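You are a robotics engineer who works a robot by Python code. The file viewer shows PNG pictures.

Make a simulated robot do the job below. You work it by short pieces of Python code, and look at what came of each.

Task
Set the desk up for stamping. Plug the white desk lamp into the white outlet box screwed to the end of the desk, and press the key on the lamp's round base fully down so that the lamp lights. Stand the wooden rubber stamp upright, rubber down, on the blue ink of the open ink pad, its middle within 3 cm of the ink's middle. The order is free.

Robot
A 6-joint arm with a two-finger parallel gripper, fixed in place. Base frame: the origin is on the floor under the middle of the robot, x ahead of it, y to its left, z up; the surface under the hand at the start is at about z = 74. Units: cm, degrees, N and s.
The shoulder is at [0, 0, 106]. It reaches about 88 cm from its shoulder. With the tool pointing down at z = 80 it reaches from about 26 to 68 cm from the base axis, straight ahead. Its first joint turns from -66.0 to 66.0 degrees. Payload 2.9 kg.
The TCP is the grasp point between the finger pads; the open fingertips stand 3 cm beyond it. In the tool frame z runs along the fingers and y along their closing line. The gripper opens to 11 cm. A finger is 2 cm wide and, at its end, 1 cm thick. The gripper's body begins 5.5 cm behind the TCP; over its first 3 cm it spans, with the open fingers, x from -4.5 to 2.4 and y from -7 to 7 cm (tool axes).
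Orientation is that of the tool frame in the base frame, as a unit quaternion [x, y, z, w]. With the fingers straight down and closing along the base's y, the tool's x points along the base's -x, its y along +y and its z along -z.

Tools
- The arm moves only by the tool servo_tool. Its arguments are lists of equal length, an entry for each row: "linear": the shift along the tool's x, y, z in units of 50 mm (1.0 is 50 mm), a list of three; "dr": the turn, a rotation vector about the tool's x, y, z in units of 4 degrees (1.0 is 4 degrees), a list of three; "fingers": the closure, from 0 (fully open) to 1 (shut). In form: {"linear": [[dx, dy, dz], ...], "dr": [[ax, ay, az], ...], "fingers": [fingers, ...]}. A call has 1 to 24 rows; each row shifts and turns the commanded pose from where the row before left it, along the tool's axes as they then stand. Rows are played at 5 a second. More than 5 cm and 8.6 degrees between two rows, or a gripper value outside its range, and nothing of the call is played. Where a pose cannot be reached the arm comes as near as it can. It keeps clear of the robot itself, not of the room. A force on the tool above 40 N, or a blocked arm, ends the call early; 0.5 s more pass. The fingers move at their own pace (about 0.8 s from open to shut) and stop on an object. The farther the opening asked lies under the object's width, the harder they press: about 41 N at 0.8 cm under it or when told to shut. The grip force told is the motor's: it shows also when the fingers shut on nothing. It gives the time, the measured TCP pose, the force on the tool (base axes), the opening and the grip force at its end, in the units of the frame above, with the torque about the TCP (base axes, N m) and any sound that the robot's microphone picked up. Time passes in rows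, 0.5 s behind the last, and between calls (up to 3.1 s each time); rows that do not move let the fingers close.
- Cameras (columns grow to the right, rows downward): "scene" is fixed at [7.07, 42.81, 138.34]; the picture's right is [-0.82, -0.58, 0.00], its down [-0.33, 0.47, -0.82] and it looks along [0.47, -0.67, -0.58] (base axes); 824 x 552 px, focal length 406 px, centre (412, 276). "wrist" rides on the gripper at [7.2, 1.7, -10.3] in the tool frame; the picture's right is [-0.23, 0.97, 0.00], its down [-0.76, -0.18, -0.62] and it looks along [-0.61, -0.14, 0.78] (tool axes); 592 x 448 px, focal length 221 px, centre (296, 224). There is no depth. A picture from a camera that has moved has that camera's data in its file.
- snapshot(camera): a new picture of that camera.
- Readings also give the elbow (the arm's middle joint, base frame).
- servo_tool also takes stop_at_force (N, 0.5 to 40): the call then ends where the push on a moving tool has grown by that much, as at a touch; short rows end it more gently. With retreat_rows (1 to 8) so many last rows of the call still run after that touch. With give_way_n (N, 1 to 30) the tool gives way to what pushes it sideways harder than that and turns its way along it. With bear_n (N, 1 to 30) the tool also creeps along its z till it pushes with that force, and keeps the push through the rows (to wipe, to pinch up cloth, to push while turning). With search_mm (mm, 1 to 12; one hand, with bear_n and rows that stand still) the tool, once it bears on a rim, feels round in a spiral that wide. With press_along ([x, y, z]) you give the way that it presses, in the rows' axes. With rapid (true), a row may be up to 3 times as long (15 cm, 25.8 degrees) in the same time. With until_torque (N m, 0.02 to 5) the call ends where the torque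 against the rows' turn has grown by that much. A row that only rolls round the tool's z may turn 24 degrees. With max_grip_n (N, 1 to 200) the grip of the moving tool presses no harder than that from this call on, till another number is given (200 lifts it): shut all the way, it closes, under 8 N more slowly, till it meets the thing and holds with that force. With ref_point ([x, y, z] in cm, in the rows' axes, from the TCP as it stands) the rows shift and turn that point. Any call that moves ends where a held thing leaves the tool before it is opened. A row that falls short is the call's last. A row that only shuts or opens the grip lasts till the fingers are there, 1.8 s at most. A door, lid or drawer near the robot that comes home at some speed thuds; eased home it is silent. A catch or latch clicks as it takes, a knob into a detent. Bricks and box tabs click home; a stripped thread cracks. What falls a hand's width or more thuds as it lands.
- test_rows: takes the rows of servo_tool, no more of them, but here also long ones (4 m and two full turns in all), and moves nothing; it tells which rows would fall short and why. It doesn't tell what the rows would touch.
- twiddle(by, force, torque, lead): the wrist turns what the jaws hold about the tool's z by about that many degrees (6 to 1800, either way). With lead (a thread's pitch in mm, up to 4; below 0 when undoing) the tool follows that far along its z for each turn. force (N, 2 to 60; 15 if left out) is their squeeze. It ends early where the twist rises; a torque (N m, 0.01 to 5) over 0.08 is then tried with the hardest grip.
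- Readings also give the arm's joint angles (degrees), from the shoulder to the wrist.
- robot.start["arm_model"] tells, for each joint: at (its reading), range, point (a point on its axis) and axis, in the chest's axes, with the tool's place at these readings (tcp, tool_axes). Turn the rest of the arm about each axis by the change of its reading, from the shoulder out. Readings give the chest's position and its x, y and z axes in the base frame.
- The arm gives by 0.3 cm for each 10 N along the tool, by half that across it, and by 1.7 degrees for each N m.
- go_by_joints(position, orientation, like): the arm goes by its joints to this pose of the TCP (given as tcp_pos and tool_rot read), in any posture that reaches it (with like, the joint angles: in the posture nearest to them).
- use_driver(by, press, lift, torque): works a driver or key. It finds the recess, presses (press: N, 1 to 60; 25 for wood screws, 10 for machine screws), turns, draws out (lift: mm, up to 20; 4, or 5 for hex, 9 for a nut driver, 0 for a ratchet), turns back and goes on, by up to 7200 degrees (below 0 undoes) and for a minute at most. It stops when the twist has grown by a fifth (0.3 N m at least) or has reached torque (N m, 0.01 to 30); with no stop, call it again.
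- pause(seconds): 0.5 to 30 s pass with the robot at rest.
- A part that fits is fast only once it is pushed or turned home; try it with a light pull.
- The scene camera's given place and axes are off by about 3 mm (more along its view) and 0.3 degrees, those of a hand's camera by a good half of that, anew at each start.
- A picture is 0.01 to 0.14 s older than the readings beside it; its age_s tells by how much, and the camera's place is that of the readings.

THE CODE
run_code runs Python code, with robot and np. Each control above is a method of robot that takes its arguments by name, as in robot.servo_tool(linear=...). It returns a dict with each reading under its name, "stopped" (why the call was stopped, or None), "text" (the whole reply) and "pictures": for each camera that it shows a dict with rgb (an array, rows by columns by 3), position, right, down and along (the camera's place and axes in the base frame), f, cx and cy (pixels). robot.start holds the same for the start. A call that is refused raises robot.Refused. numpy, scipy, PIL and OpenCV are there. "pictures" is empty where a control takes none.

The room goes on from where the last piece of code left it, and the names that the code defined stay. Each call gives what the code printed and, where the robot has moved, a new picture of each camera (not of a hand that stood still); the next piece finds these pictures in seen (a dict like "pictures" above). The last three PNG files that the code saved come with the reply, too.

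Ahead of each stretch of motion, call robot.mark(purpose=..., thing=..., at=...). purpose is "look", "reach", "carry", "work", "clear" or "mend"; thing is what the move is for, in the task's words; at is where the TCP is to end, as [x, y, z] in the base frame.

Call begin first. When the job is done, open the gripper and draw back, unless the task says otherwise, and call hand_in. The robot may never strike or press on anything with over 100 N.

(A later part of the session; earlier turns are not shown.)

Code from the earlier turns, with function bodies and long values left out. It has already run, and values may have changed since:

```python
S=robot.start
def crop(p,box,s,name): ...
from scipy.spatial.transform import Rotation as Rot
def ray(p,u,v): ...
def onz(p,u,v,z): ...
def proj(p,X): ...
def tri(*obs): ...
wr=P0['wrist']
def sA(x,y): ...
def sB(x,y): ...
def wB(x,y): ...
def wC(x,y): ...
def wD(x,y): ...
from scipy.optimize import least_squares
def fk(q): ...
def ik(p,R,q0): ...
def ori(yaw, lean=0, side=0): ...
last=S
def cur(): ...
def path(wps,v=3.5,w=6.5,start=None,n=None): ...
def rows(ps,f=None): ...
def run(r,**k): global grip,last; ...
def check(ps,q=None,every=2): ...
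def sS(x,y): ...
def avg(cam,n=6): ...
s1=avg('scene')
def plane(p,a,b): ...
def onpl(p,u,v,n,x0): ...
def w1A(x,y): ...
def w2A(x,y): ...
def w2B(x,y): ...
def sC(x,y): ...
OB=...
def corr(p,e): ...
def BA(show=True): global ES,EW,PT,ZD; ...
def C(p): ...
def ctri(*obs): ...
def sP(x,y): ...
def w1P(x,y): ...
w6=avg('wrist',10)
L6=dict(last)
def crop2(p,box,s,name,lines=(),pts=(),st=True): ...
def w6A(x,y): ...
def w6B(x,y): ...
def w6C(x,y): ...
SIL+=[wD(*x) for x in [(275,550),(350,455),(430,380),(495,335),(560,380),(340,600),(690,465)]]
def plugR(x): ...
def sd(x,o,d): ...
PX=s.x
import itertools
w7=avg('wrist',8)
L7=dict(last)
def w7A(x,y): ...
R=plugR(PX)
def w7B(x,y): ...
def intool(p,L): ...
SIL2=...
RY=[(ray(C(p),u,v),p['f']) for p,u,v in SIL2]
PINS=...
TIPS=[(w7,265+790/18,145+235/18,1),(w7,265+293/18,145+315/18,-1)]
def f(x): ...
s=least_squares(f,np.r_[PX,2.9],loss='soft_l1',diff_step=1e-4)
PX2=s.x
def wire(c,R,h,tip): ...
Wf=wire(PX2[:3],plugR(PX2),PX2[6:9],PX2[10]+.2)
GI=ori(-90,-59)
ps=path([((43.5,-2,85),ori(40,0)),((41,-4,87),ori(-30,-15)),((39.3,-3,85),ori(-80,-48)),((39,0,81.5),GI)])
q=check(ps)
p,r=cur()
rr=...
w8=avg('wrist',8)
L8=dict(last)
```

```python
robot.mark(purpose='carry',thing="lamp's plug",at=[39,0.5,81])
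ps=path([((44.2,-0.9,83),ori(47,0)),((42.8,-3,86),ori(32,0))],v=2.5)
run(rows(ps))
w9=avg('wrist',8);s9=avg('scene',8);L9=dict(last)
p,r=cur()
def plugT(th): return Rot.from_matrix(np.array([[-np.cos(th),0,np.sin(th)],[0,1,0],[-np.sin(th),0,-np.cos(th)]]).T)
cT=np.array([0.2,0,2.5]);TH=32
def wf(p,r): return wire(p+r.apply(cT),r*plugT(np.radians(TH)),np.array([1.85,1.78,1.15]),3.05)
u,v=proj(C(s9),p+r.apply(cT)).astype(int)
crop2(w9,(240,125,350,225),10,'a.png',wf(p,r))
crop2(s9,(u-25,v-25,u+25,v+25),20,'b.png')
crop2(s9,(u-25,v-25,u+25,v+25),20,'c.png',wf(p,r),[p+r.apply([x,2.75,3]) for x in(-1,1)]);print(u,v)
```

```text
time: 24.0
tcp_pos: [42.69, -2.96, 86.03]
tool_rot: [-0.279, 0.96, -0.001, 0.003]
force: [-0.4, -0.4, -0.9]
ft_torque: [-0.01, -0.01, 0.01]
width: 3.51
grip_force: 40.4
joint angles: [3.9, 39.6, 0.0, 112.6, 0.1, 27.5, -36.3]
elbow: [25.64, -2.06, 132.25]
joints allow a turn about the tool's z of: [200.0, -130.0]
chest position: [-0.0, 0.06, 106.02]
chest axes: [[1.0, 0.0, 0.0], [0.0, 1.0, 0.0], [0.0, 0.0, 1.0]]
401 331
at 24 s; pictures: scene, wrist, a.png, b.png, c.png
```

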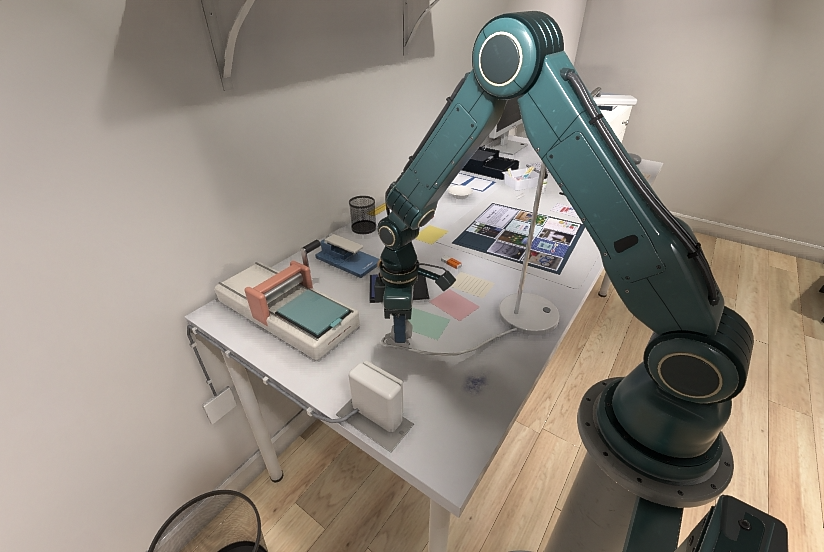

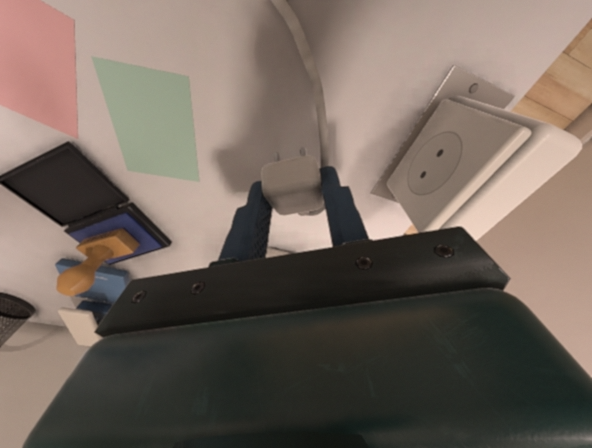

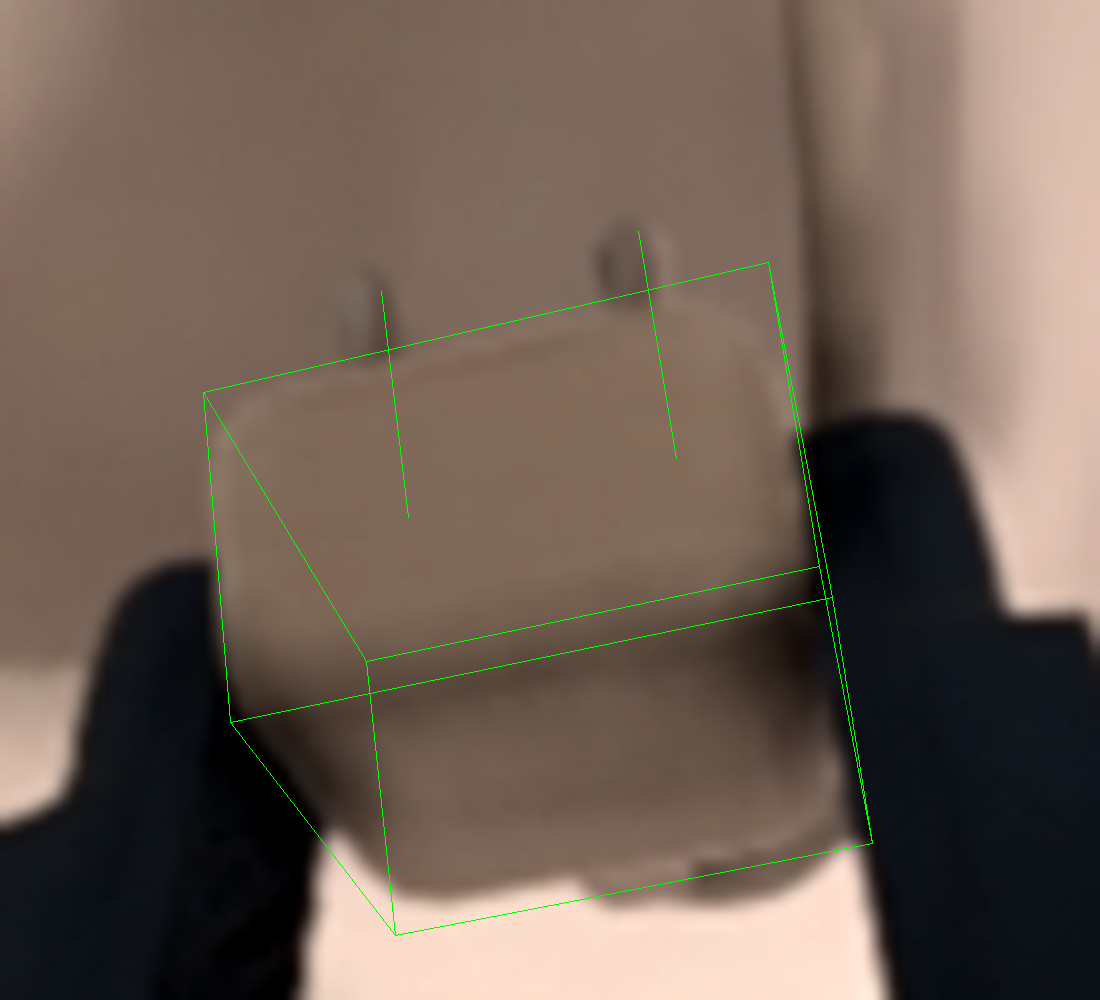

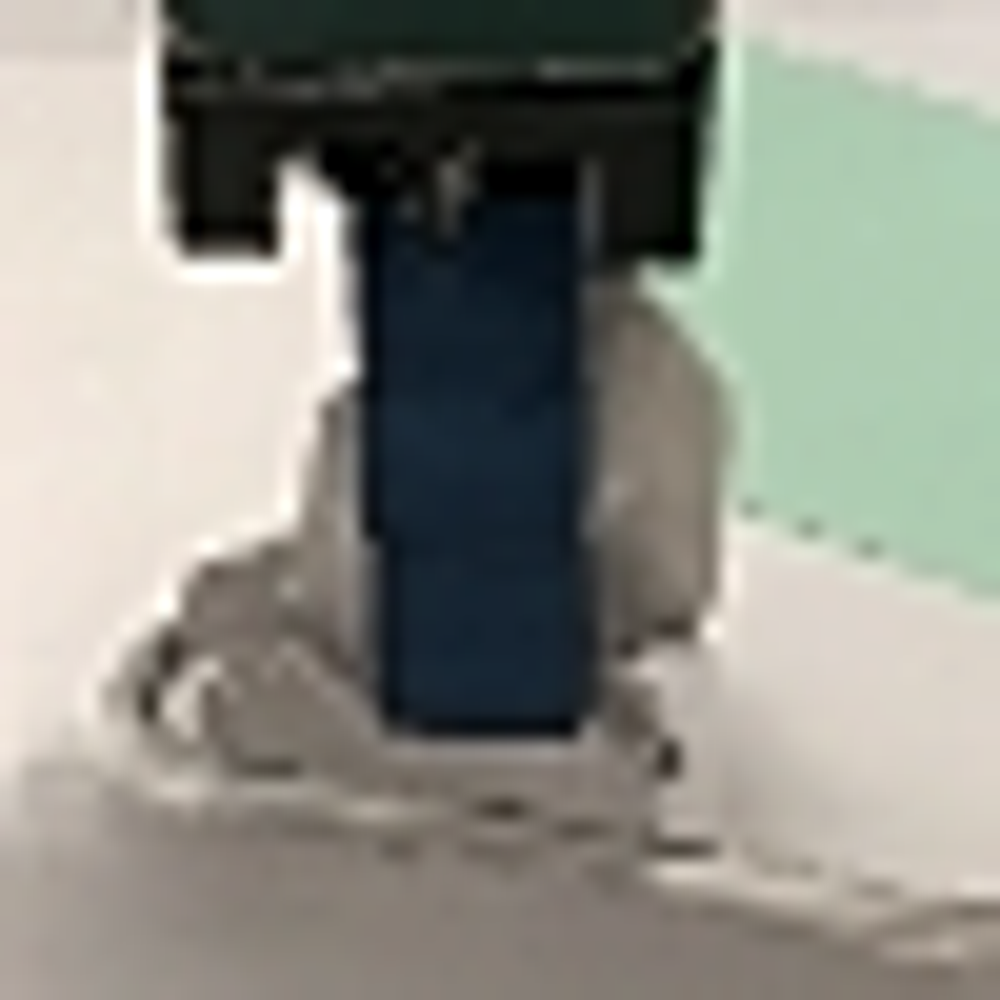

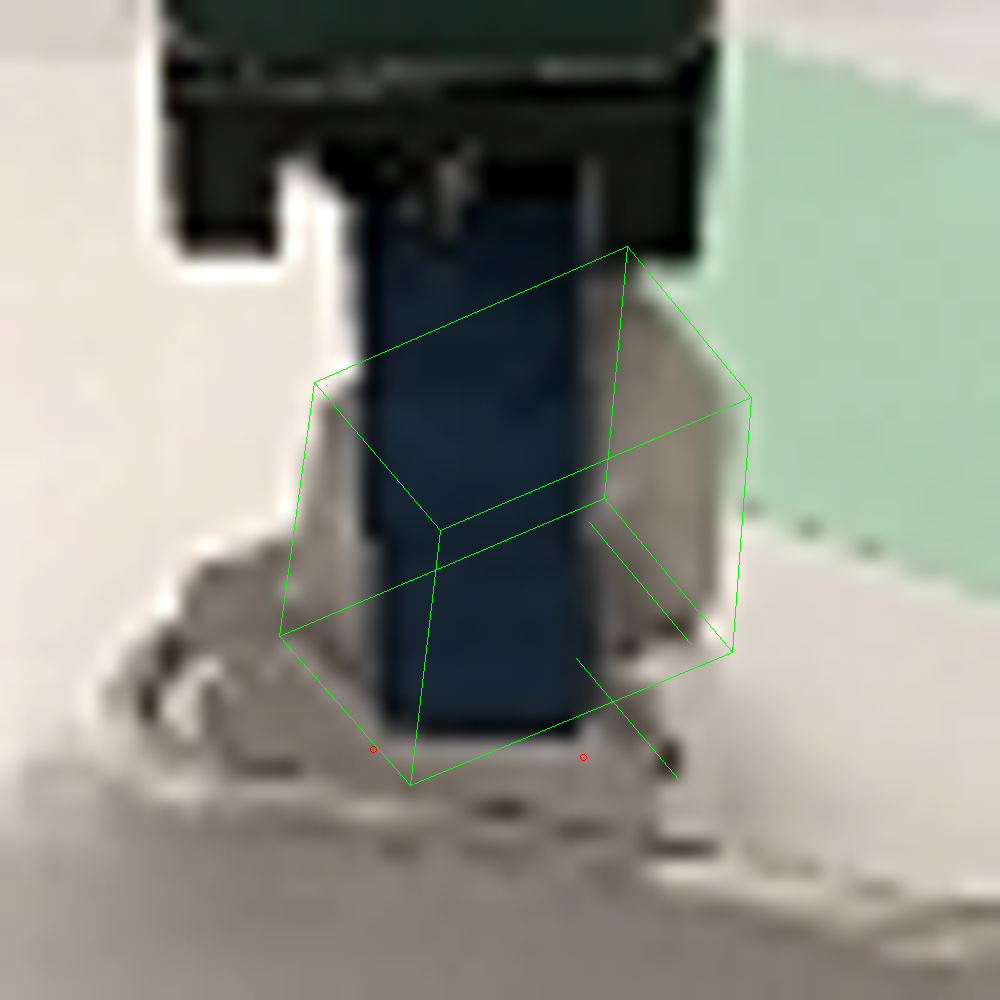

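```python
def blob(p,u,v,R=7):
    g=p['rgb'].astype(float).mean(2);u=int(u);v=int(v);a=g[v-R:v+R+1,u-R:u+R+1];bg=np.median(np.r_[a[0],a[-1],a[:,0],a[:,-1]])
    w=np.clip(bg-a-0.25*(bg-a.min()),0,None);yy,xx=np.mgrid[v-R:v+R+1,u-R:u+R+1]+.5
    return (p,(w*xx).sum()/w.sum(),(w*yy).sum()/w.sum())
OB['h1']+=[blob(w8,481,192,10),blob(w9,439,152)];OB['h2']+=[blob(w8,447,216,9),blob(w9,423,175)]
OB['screw']+=[(w8,519.5,117.5),(w9,473.3,88.5)]
OB['d_g1'].append((w9,92.3,57));OB['d_g2'].append((w9,127.3,169.8));OB['d_g3']+=[(w9,199.5,181.3),(w8,109,144)];OB['d_g4'].append((w9,188.8,76))
def BA(show=False):
    global ES,EW,PT,ZD,EP
    names=list(OB);X0=np.array([tri(*OB[k])[0] for k in names])
    ids=sorted({id(p) for k in names for p,_,_ in OB[k] if p['cx']!=412});m=len(ids)
    def f(x):
        es,ew,zd=x[:6],x[6:12],x[12];ep=x[13:13+6*m].reshape(m,6);X=x[13+6*m:].reshape(-1,3)
        r=[es/[.3,.3,.6,.3,.3,.3],ew/[.17,.17,.25,.17,.17,.17],(ep/[.07,.07,.07,.12,.12,.12]).ravel()]
        cache={}
        for k,P in zip(names,X):
            for p,u,v in OB[k]:
                if id(p) not in cache: cache[id(p)]=corr(p,es if p['cx']==412 else ew+ep[ids.index(id(p))])
                r.append((proj(cache[id(p)],P)-[u,v])/(.2 if k in('h1','h2') else .4))
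            if k.startswith('d_'): r.append([(P[2]-zd)/.03])
        return np.concatenate(r)
    s=least_squares(f,np.r_[np.zeros(12),74,np.zeros(6*m),X0.ravel()],loss='soft_l1',max_nfev=40)
    ES,EW,ZD=s.x[:6],s.x[6:12],s.x[12];PT=dict(zip(names,s.x[13+6*m:].reshape(-1,3)));EP=dict(zip(ids,s.x[13:13+6*m].reshape(m,6)))
    print(ES,EW,ZD,'rms',np.sqrt((s.fun**2).mean()),abs(s.fun).max())
    for k in ('h1','h2','key','pl1','pl2','pole'): print(k,PT[k])
def C(p): return corr(p,ES if p['cx']==412 else EW+EP.get(id(p),0))
BA()
H=(PT['h1']+PT['h2'])/2
aT=np.array([np.sin(np.radians(TH)),0,np.cos(np.radians(TH))]);tipT=cT+3.05*aT
GI=ori(-90,-(90-TH));print(GI.apply(aT))
PRE=H-[0,1.5,0]-GI.apply(tipT);print(PRE)
ps=path([((40.8,-4,86),ori(-35,-18)),((39.3,-2.5,84),ori(-78,-46)),(PRE,GI)],w=7.5)
check(ps,every=4)
rr=rows(ps);t=robot.test_rows(**rr)['text'];print(len(ps),t)
```

```text
[-0.18 -0.21 -0.22 -0.2  -0.36  0.01] [ 0.07  0.39 -0.61 -0.03  0.1  -0.06] 74.673750393134 rms 1.3020567549931976 17.220134419124616
h1 [37.96  7.09 80.66]
h2 [39.85  7.08 80.68]
key [ 23.91 -34.83  76.68]
pl1 [32.52  7.23 74.95]
pl2 [32.47 13.95 74.95]
pole [ 29.42 -29.84  76.48]
[-0.  1.  0.]
[38.91  0.31 81.83]
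0 [42.7 -3.  86. ] [  4.  40.   0. 113.  -0.  27. -36.] 0.0 arm-pole 28.0 body-pole 23.7
4 [42.1 -3.6 86. ] [  5.  41.  -0. 109.  -1.  35. -16.] 0.0 arm-pole 27.3 body-pole 22.8
8 [41.3 -4.  86. ] [  8.  43.  -0. 106.  -6.  44.  12.] 0.0 arm-pole 25.9 body-pole 21.6
12 [40.5 -3.9 85.9] [ 15.  46.   0. 103. -19.  49.  41.] 0.0 arm-pole 22.6 body-pole 19.7
16 [39.6 -3.1 84.8] [ 24.  53.  -0. 102. -42.  47.  69.] 0.0 arm-pole 17.1 body-pole 16.6
20 [39.  -0.2 82.2] [ 30.  62.   0. 106. -57.  33.  82.] 0.0 arm-pole 13.1 body-pole 18.3
21 [38.9  0.3 81.8] [ 30.  63.  -0. 106. -59.  31.  82.] 0.0 arm-pole 12.8 body-pole 18.8
22 every row is in reach
at 24 s; pictures: scene, wrist
```

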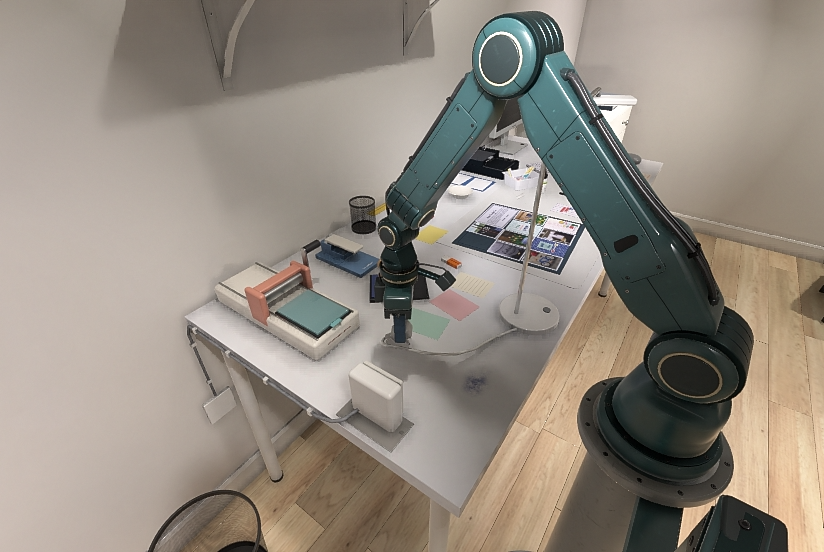

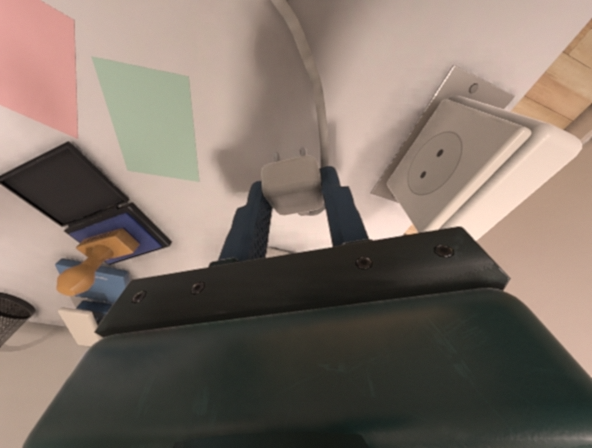

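```python
qs=[intool(p,L) for p,L in((wr,S),(w6,L6),(w7,L7),(w8,L8),(w9,L9))]
WT=dict(qs[0])
for k in('position','right','down','along'): WT[k]=np.mean([q[k] for q in qs],0)
print(WT['position']);WT['position']=np.clip(WT['position'],[7.15,1.65,-10.35],[7.25,1.75,-10.25])
FT=[((378.3,155.3),11,1),((213.6,191.2),11,-1),((336.7,164.8),5.73,1),((249.6,183.2),5.73,-1)]
def BA(show=False):
    global ES,EW,PT,ZD,EP
    names=list(OB);X0=np.array([tri(*OB[k])[0] for k in names])
    ids=sorted({id(p) for k in names for p,_,_ in OB[k] if p['cx']!=412});m=len(ids)
    def f(x,pr=False):
        es,ew,zd=x[:6],x[6:12],x[12];ep=x[14:14+6*m].reshape(m,6);X=x[14+6*m:].reshape(-1,3)
        r=[es/[.3,.3,.6,.3,.3,.3],ew/[.17,.17,.25,.17,.17,.17],(ep/[.07,.07,.07,.12,.12,.12]).ravel(),[(zd-74)/.3,x[13]/.1]]
        cache={}
        for uv,w,sg in FT: r.append((proj(corr(WT,ew),[1,sg*(w/2+x[13]),3])-uv)/1.2)
        for k,P in zip(names,X):
            for j,(p,u,v) in enumerate(OB[k]):
                if id(p) not in cache: cache[id(p)]=corr(p,es if p['cx']==412 else ew+ep[ids.index(id(p))])
                r.append((proj(cache[id(p)],P)-[u,v])/(.2 if k in('h1','h2') else .4))
                if pr and abs(r[-1]).max()>2.5: print('out',k,j,r[-1])
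            if k.startswith('d_'): r.append([(P[2]-zd)/.03])
        return np.concatenate(r)
    s=least_squares(f,np.r_[np.zeros(12),74,0,np.zeros(6*m),X0.ravel()]);f(s.x,True)
    ES,EW,ZD=s.x[:6],s.x[6:12],s.x[12];PT=dict(zip(names,s.x[14+6*m:].reshape(-1,3)));EP=dict(zip(ids,s.x[14:14+6*m].reshape(m,6)))
    print(ES,EW,ZD,'rms',np.sqrt((s.fun**2).mean()),abs(s.fun).max())
    for k in ('h1','h2','key','pl1','pl2','pole'): print(k,PT[k])
BA()
```

```text
[  7.17   1.69 -10.43]
[-0.11 -0.03 -0.22 -0.31 -0.4  -0.04] [-0.01 -0.02 -0.22 -0.05  0.06 -0.13] 74.11048534645937 rms 0.5518453462473965 2.0139776571983248
h1 [37.97  7.02 80.03]
h2 [39.87  7.01 80.04]
key [ 23.91 -34.99  76.12]
pl1 [32.52  7.14 74.3 ]
pl2 [32.48 13.89 74.28]
pole [ 29.38 -29.98  75.92]
at 24 s; pictures: none, as the robot has not moved
```

```python
H=(PT['h1']+PT['h2'])/2
PRE=H-[0,1.3,0]-GI.apply(tipT);print(PRE)
robot.mark(purpose='carry',thing="lamp's plug",at=PRE.round(1).tolist())
ps=path([((40.8,-4,86),ori(-35,-18)),((39.3,-2.5,83.8),ori(-78,-46)),(PRE,GI)],w=7.2)
rr=rows(ps);t=robot.test_rows(**rr)['text'];print(len(ps),t)
run(rr)
w10=avg('wrist',8);s10=avg('scene',4);L10=dict(last)
p,r=cur()
crop2(w10,(235,105,350,225),9,'a.png',wf(p,r),[PT['h1'],PT['h2']])
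```

```text
[38.92  0.44 81.19]
23 every row is in reach
time: 28.8
tcp_pos: [39.08, 0.36, 81.0]
tool_rot: [0.622, 0.615, 0.341, -0.344]
force: [-0.2, -2.8, -1.0]
ft_torque: [-0.11, 0.02, 0.1]
width: 3.5
grip_force: 40.8
joint angles: [30.2, 64.4, 0.0, 105.8, -58.4, 30.5, 82.7]
elbow: [29.56, -17.45, 119.16]
joints allow a turn about the tool's z of: [90.0, -250.0]
chest position: [-0.0, 0.06, 106.02]
chest axes: [[1.0, 0.0, 0.0], [0.0, 1.0, 0.0], [0.0, 0.0, 1.0]]
at 29 s; pictures: scene, wrist, a.png
```

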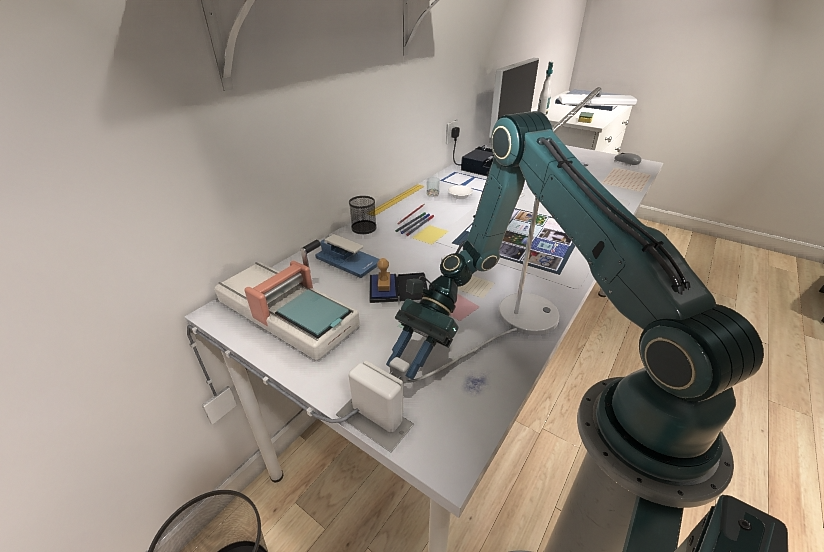

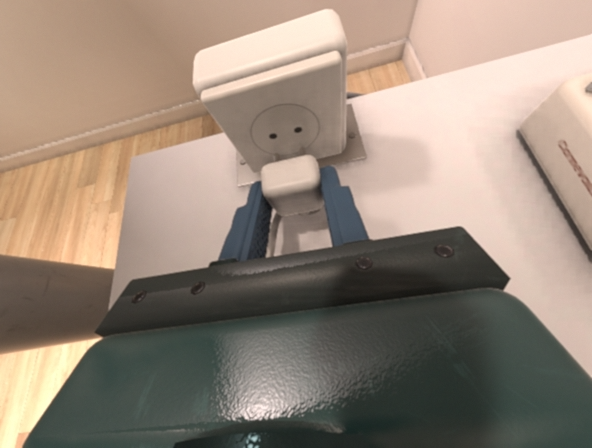

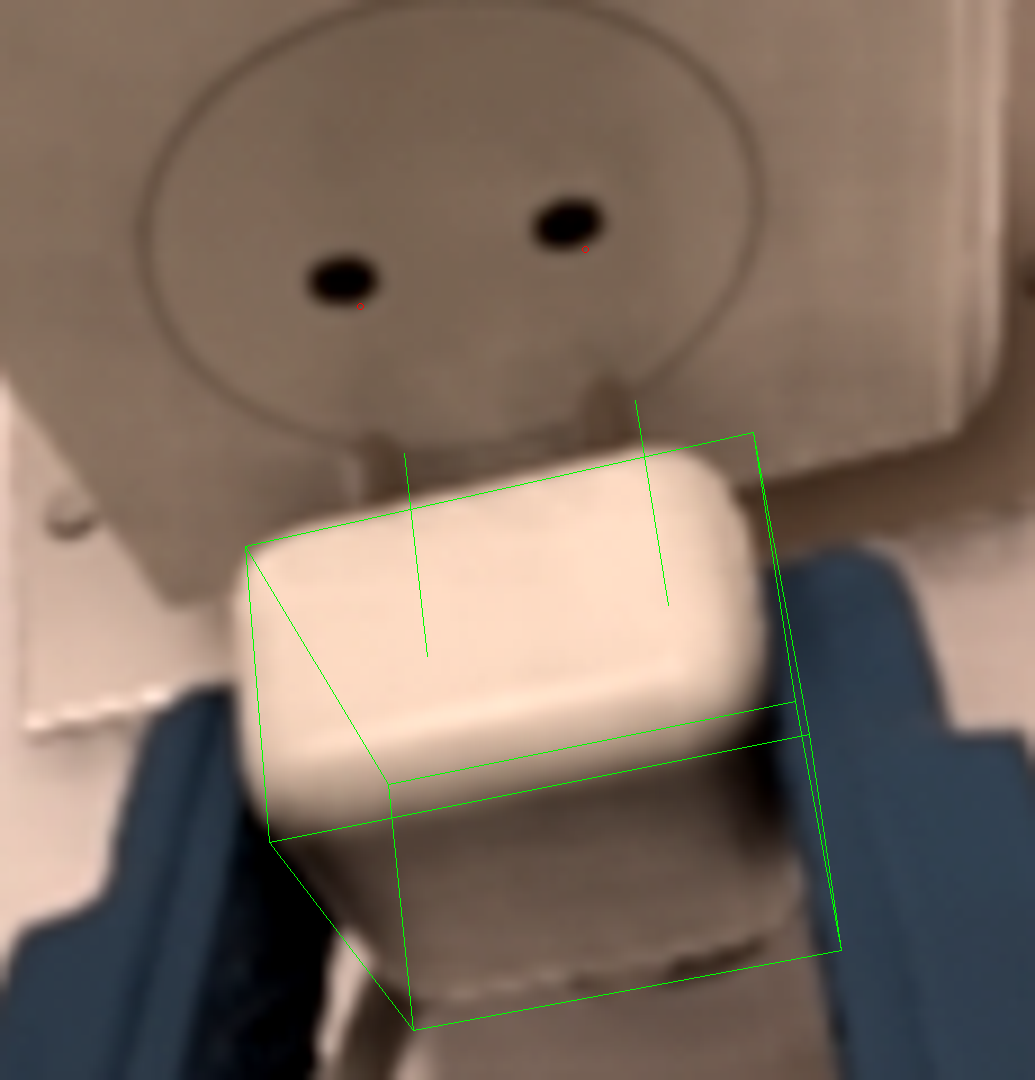

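```python
crop2(s10,(370,280,570,410),6,'a.png',st=False)
crop2(s1,(370,280,570,410),6,'b.png',st=False)
crop2(w10,(230,170,370,270),8,'c.png')
for i in range(5):
    x=robot.snapshot(camera='wrist');print({k:v for k,v in x.items() if k not in('pictures',)})
```

```text
{'stopped': None, 'text': 'taken', 'taken': ''}
{'stopped': None, 'text': 'taken', 'taken': ''}
{'stopped': None, 'text': 'taken', 'taken': ''}
{'stopped': None, 'text': 'taken', 'taken': ''}
{'stopped': None, 'text': 'taken', 'taken': ''}
at 29 s; pictures: a.png, b.png, c.png
```

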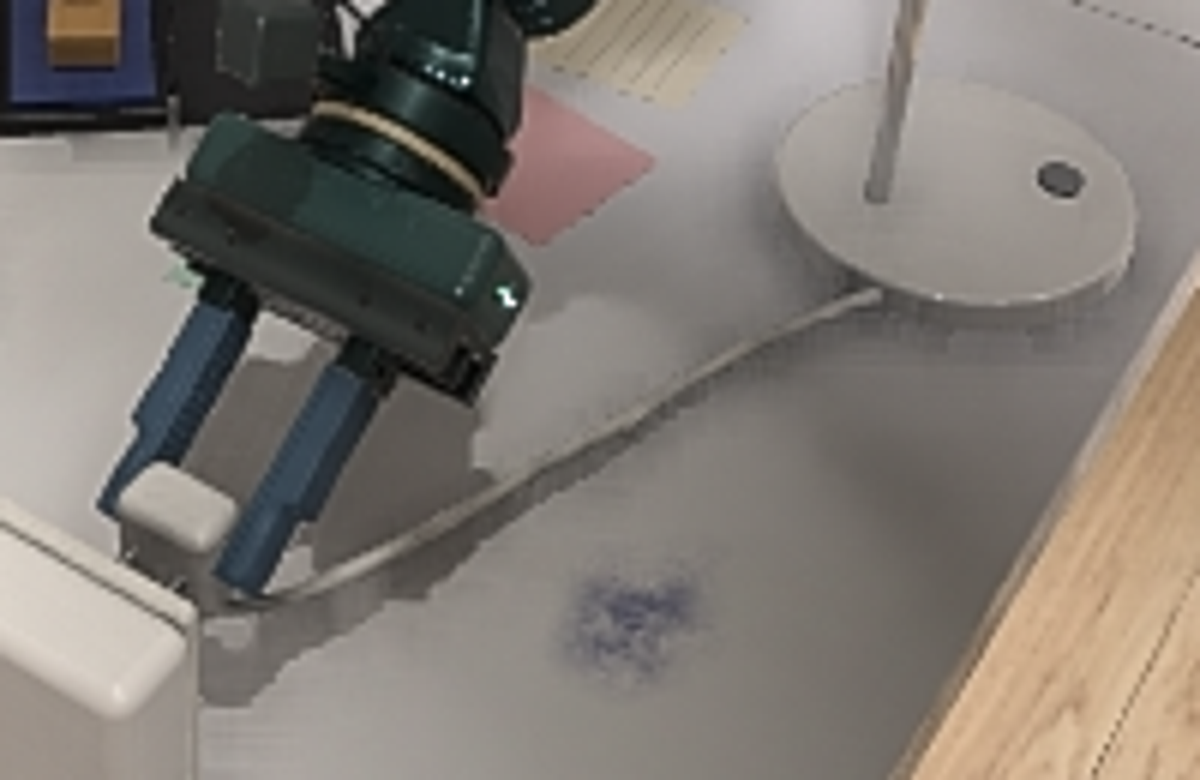

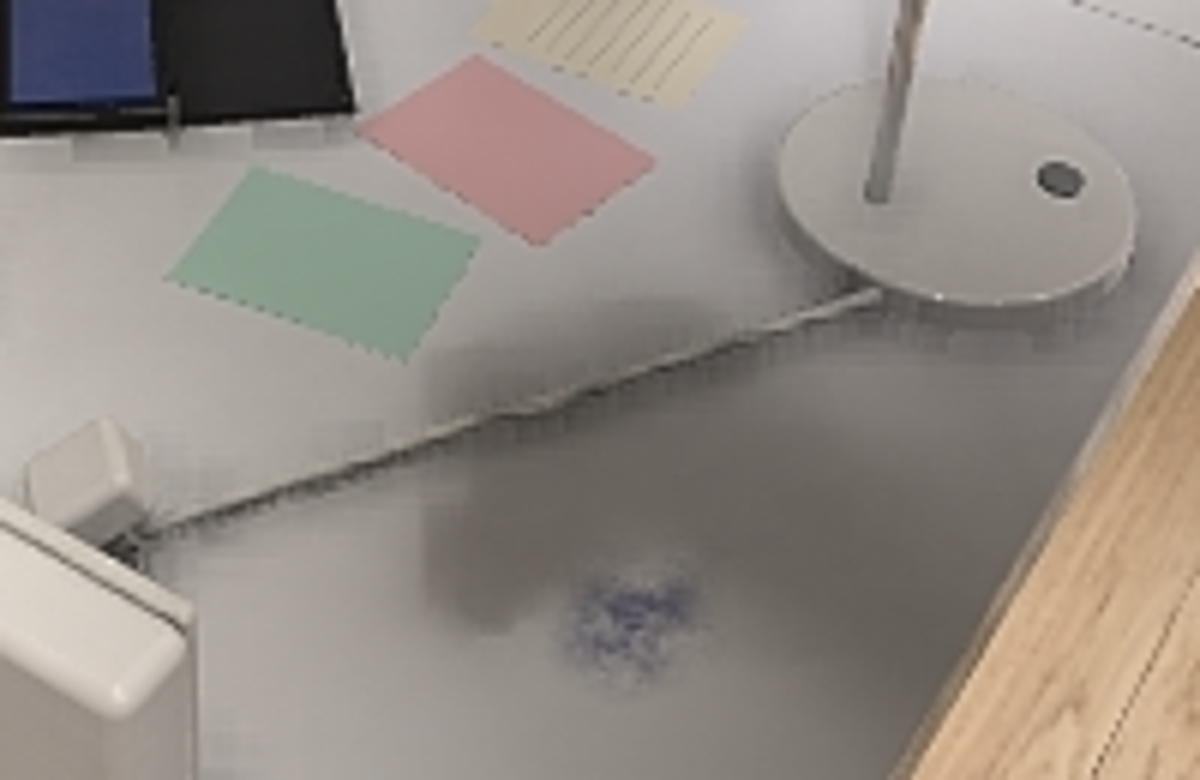

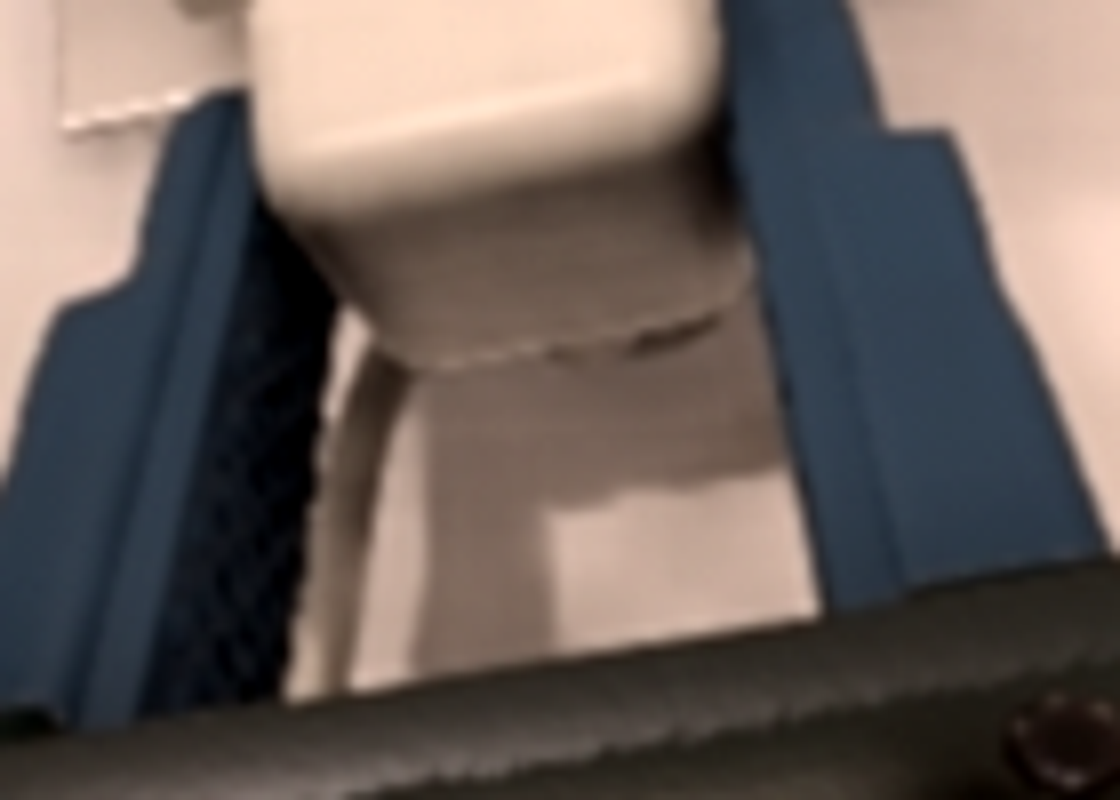

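```python
b1=blob(w10,273,136,8);b2=blob(w10,298,130,8);print(b1[1:],b2[1:])
OB['h1'].append(b1);OB['h2'].append(b2);OB['screw'].append((w10,235+70/9,105+518/9))
BA()
cw=corr(WT,EW)
p,r=cur()
def pair(uv1,uv2,dirn=np.array([0,1,0])):
    s=least_squares(lambda x:np.r_[proj(cw,x-.95*dirn)-uv1,proj(cw,x+.95*dirn)-uv2],[2,0,6]);return s.x,s.fun
hT,e=pair(b1[1:],b2[1:],r.inv().apply([1,0,0]));print('holes by spacing',hT,e)
H=(PT['h1']+PT['h2'])/2
print('holes by pose',r.inv().apply(H-p))
c10=C(w10);B=np.array([c10[k] for k in('right','down','along')]);Bt=np.array([cw[k] for k in('right','down','along')])
hT2=cw['position']+Bt.T@(B@(H-c10['position']));print('holes by BA cam',hT2, 'axis',Bt.T@B@[0,1,0],Bt.T@B@[1,0,0])
# plug in tool frame, from outline + pins + desk contact at the grip
def wE(x,y): return (235+x/9,105+y/9)
sil=[wE(*x) for x in [(233,620),(238,720),(250,790),(250,560),(320,516),(470,485),(650,446),(715,462),(752,530),(766,630),(450,1000),(560,982),(770,938),(380,968)]]
c8=C(w8);B8=np.array([c8[k] for k in('right','down','along')])
def f(x):
    R=plugT(np.radians(x[3]));r_=[];eu=R.as_euler('ZYX',degrees=True);xx=np.r_[x[:3],eu,x[4:8]]
    for uv in sil:
        s,t=sd(xx,*ray(cw,*uv));r_.append(s/.04)
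    for uv,sg in[(wE(378,457),-1),(wE(607,403),1)]:
        X=x[:3]+R.apply([0,sg*.95,-(x[6]+1.7)]);r_+=list((proj(cw,X)-uv)/.6)
    Xw=c8['position']+B8.T@(Bt@(X-cw['position']));r_.append((Xw[2]-ZD-.2)/.07)
    return np.r_[r_,(x[3]-32)/2,(x[4:8]-[1.85,1.78,1.15,.5])/[.1,.03,.1,.1]]
s=least_squares(f,[.2,0.01,2.5,32,1.85,1.78,1.15,.5],diff_step=1e-3);print(s.x,s.fun)
x=s.x;tip2=x[:3]+plugT(np.radians(x[3])).apply([0,0,-(x[6]+1.9)]);print(tip2,tipT)
for h in(hT,hT2): print(r.apply(h-tip2),r.apply(h-tipT))
```

```text
(np.float64(273.18798332527797), np.float64(136.2456198646689)) (np.float64(298.12367661212704), np.float64(129.9883655098228))
[-0.09 -0.07 -0.22 -0.32 -0.42 -0.07] [-0.01  0.05 -0.28  0.02  0.14 -0.12] 74.19767605580903 rms 0.5710244598769657 2.035190125966153
h1 [37.95  7.07 80.13]
h2 [39.85  7.05 80.14]
key [ 23.91 -34.96  76.21]
pl1 [32.48  7.17 74.42]
pl2 [32.44 13.91 74.41]
pole [ 29.37 -29.94  76.  ]
holes by spacing [ 2.69 -0.11  6.31] [ 0.    0.02 -0.   -0.02]
holes by pose [ 2.82 -0.22  6.14]
holes by BA cam [ 2.71 -0.11  6.2 ] axis [ 0.53 -0.01  0.85] [0.01 1.   0.  ]
[ 0.18  0.01  2.45 31.69  1.98  1.79  1.2   0.54] [ 0.3   0.71 -0.15 -0.67  0.54  0.13 -0.05 -0.05  0.79  0.08 -0.    0.49
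  0.21 -1.11  0.42 -0.29  1.14 -0.08  0.15 -0.16  1.32  0.22  0.48  0.44]
[1.8  0.01 5.08] [1.82 0.   5.09]
[-0.12  1.51  0.1 ] [-0.1   1.5   0.09]
[-0.11  1.43  0.18] [-0.09  1.42  0.17]
at 29 s; pictures: none, as the robot has not moved
```

```python
p,r=cur();P10=p.copy()
robot.mark(purpose='work',thing="lamp's plug into the outlet box",at=(p+[-.1,3.35,.13]).round(1).tolist())
ps=[(p,r)]+[(p+[-.11,y,.14],r) for y in(.5,.9,1.2,1.5,1.8,2.1,2.4)]
run(rows(ps),stop_at_force=8)
w11=avg('wrist',6)
crop2(w11,(235,105,350,225),9,'a.png')
```

```text
time: 31.2
tcp_pos: [38.97, 2.24, 81.31]
tool_rot: [0.623, 0.617, 0.342, -0.34]
force: [-1.1, -3.9, -1.0]
ft_torque: [-0.17, 0.06, -0.03]
width: 3.5
grip_force: 40.9
joint angles: [27.9, 63.5, 0.0, 108.1, -57.7, 27.6, 82.3]
elbow: [30.03, -15.98, 119.84]
joints allow a turn about the tool's z of: [90.0, -250.0]
chest position: [-0.0, 0.05, 106.02]
chest axes: [[1.0, 0.0, 0.0], [0.0, 1.0, 0.0001], [0.0, -0.0001, 1.0]]
stopped in row 7: the force on the tool changed by as much as was asked; the commanded pose now lies on the row's line, as far along as the tool got
at 31 s; pictures: scene, wrist, a.png
```

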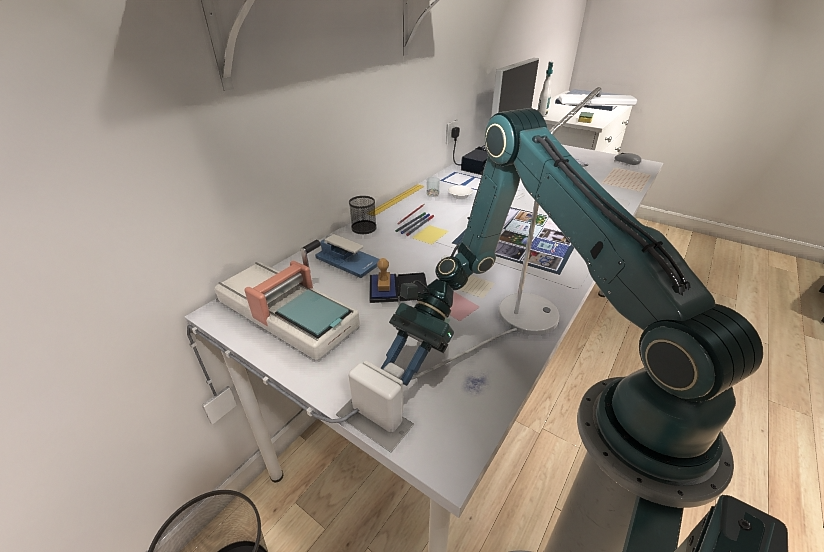

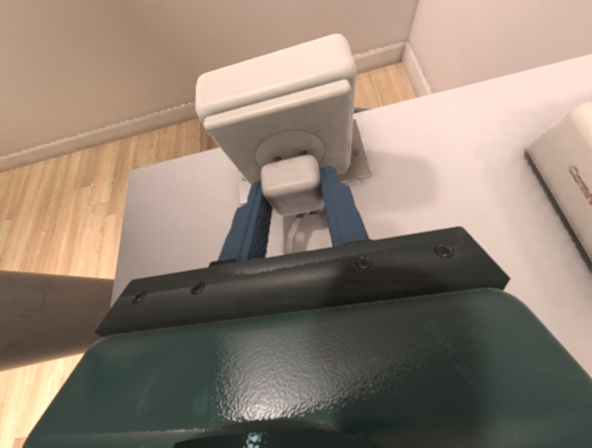

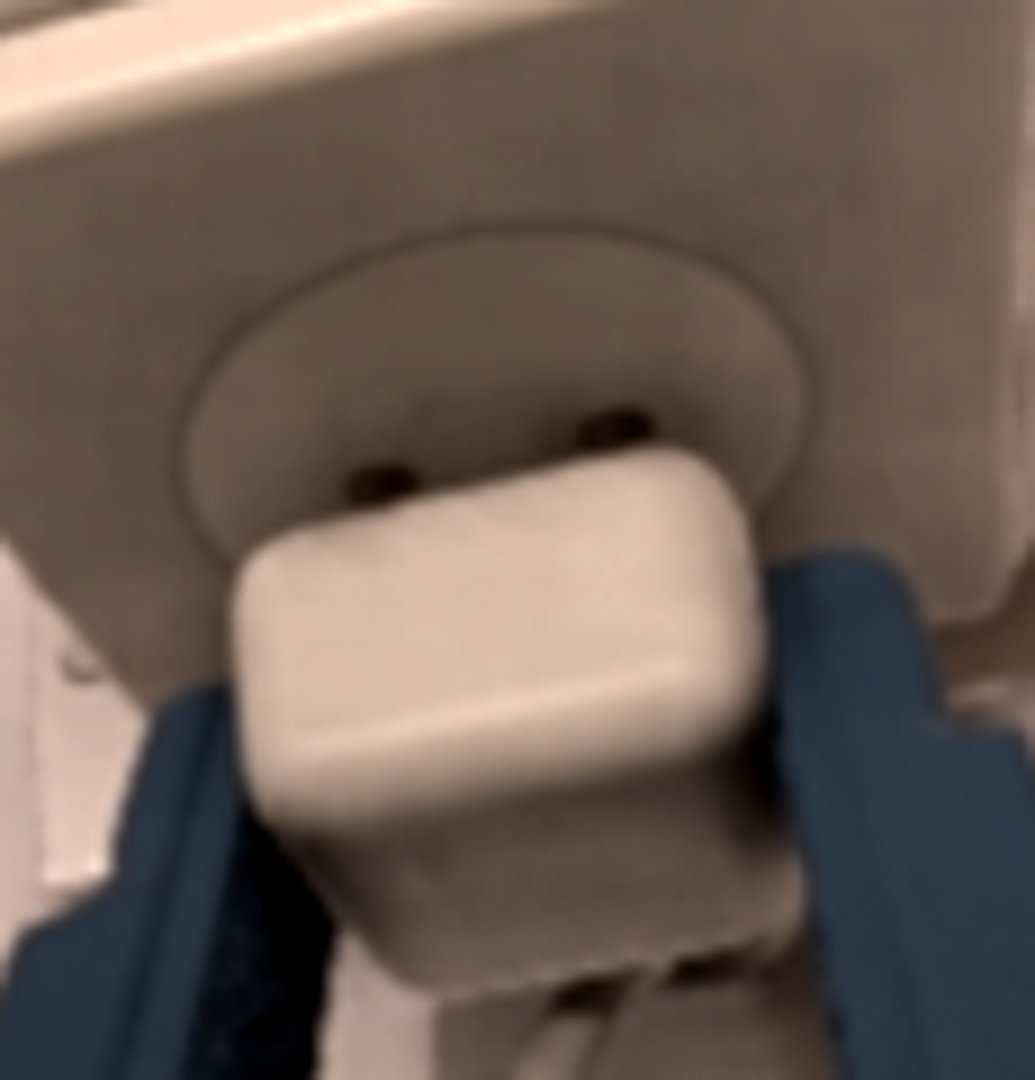

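```python
p,r=cur()
def circ(uvs,x0=[2,0,5],rad=None):
    n=aT
    def f(x):
        R_=rad or x[3]
        return [np.linalg.norm(onpl(cw,u,v,n,x[:3])-x[:3])-R_ for u,v in uvs]
    s=least_squares(f,x0 if rad else x0+[2.6]);return s.x,s.fun
c10pts=[wE(*x) for x in[(145,235),(200,110),(330,22),(650,42),(735,115),(757,200),(715,320),(200,365),(300,425)]]
rad=np.mean([np.linalg.norm(onpl(cw,u,v,aT,hT)-hT) for u,v in c10pts]);print(rad,circ(c10pts,rad=rad))
c11=[wE(*x) for x in[(186,465),(215,365),(300,288),(420,238),(540,225),(680,252),(775,318),(805,400),(780,490),(215,545)]]
h,e=circ(c11,rad=rad);print(h,e,r.apply(h-tip2))
```

```text
2.473709895755286 (array([ 2.69, -0.11,  6.3 ]), array([ 0.02, -0.  , -0.  , -0.03,  0.02,  0.01,  0.01,  0.01, -0.02]))
[ 1.49 -0.02  4.84] [-0.02 -0.01  0.    0.02  0.01 -0.   -0.01 -0.02  0.01  0.02] [-0.03 -0.37 -0.14]
at 31 s; pictures: none, as the robot has not moved
```

```python
p,r=cur();P11=p.copy()
ps=[(p,r)]+[(p+[-.02,0.25*i,-.08],r) for i in range(1,11)]
run(rows(ps),stop_at_force=28)
w12=avg('wrist',6)
crop2(w12,(235,105,350,225),9,'a.png')
```

```text
time: 33.9
tcp_pos: [39.02, 3.49, 81.36]
tool_rot: [0.627, 0.614, 0.341, -0.337]
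force: [1.4, 3.1, -0.6]
ft_torque: [-0.14, 0.07, -0.14]
width: 3.5
grip_force: 40.8
joint angles: [26.3, 63.0, 0.0, 109.6, -57.3, 25.3, 82.5]
elbow: [30.6, -15.28, 119.96]
joints allow a turn about the tool's z of: [90.0, -250.0]
chest position: [-0.0, 0.07, 106.02]
chest axes: [[1.0, 0.0, 0.0], [0.0, 1.0, -0.0001], [0.0, 0.0001, 1.0]]
heard: snap
stopped in row 10: the force on the tool changed by as much as was asked; the commanded pose now lies on the row's line, as far along as the tool got
at 34 s; pictures: scene, wrist, a.png
```

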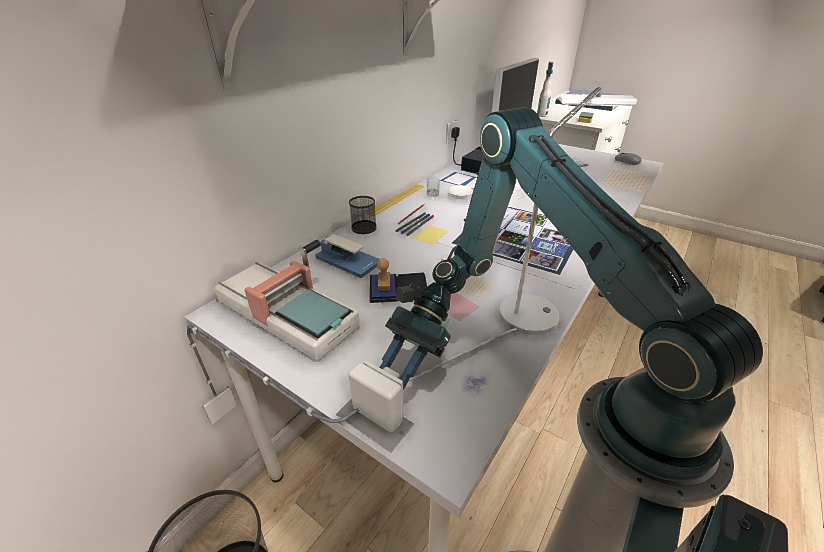

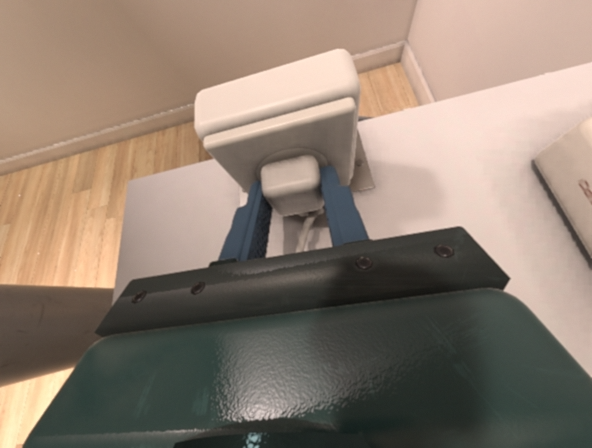

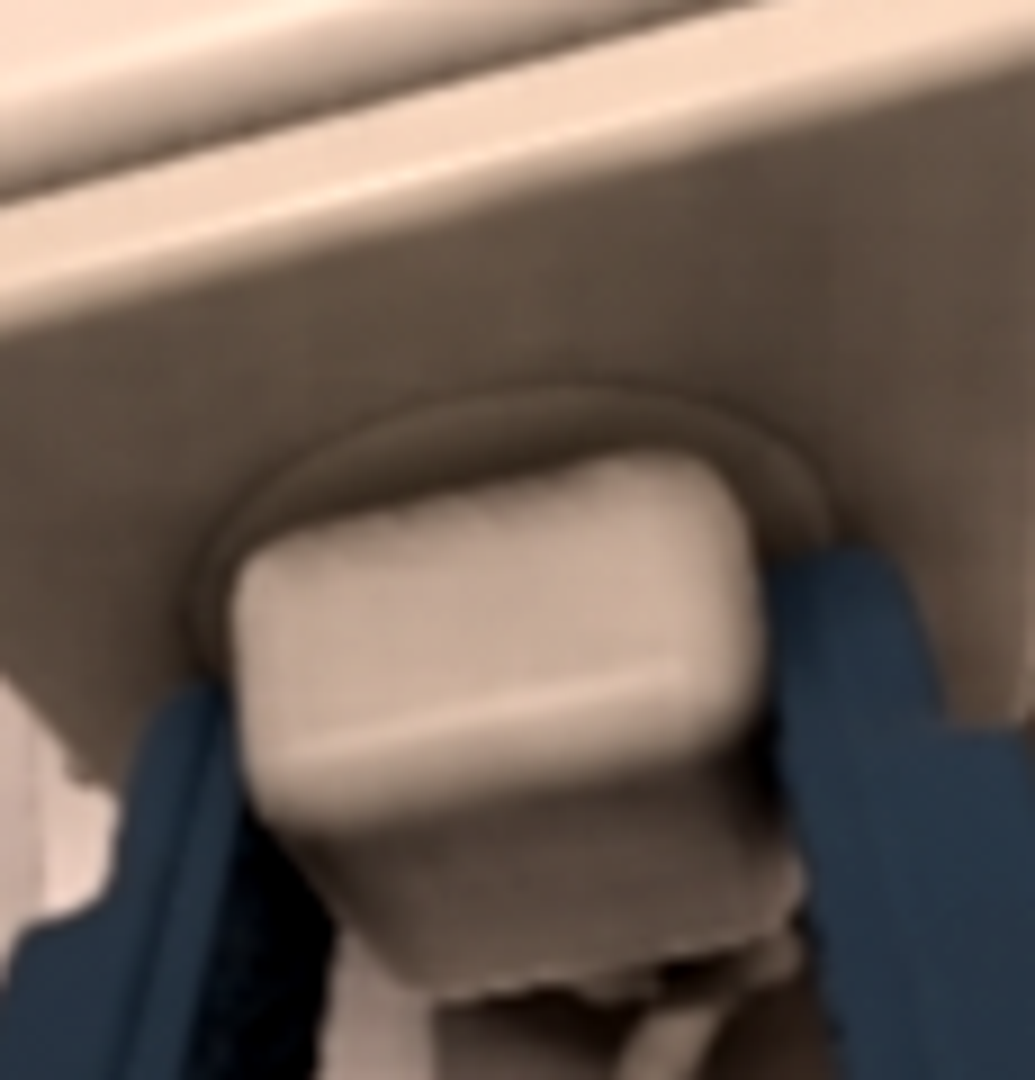

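```python
p,r=cur()
c12=[wE(*x) for x in[(187,615),(205,545),(260,478),(340,425),(440,392),(560,378),(680,396),(770,440),(830,510)]]
h,e=circ(c12,x0=[.8,0,3.7],rad=rad);print(h,e,r.apply(h-tip2))
print('face along a',h@aT,'finger corner',np.array([1,0,3])@aT,'plug face',tip2@aT-1.9)
s12=avg('scene',6)
crop2(s12,(365,345,430,405),16,'a.png')
crop2(s12,(370,280,570,410),6,'b.png',st=False)
```

```text
[ 0.82 -0.04  3.73] [ 0.02 -0.02 -0.02  0.01  0.01  0.02 -0.01 -0.03  0.02] [-0.09 -1.67 -0.1 ]
face along a 3.59163001312774 finger corner 3.0740635527024827 plug face 3.365068435669277
at 34 s; pictures: a.png, b.png
```

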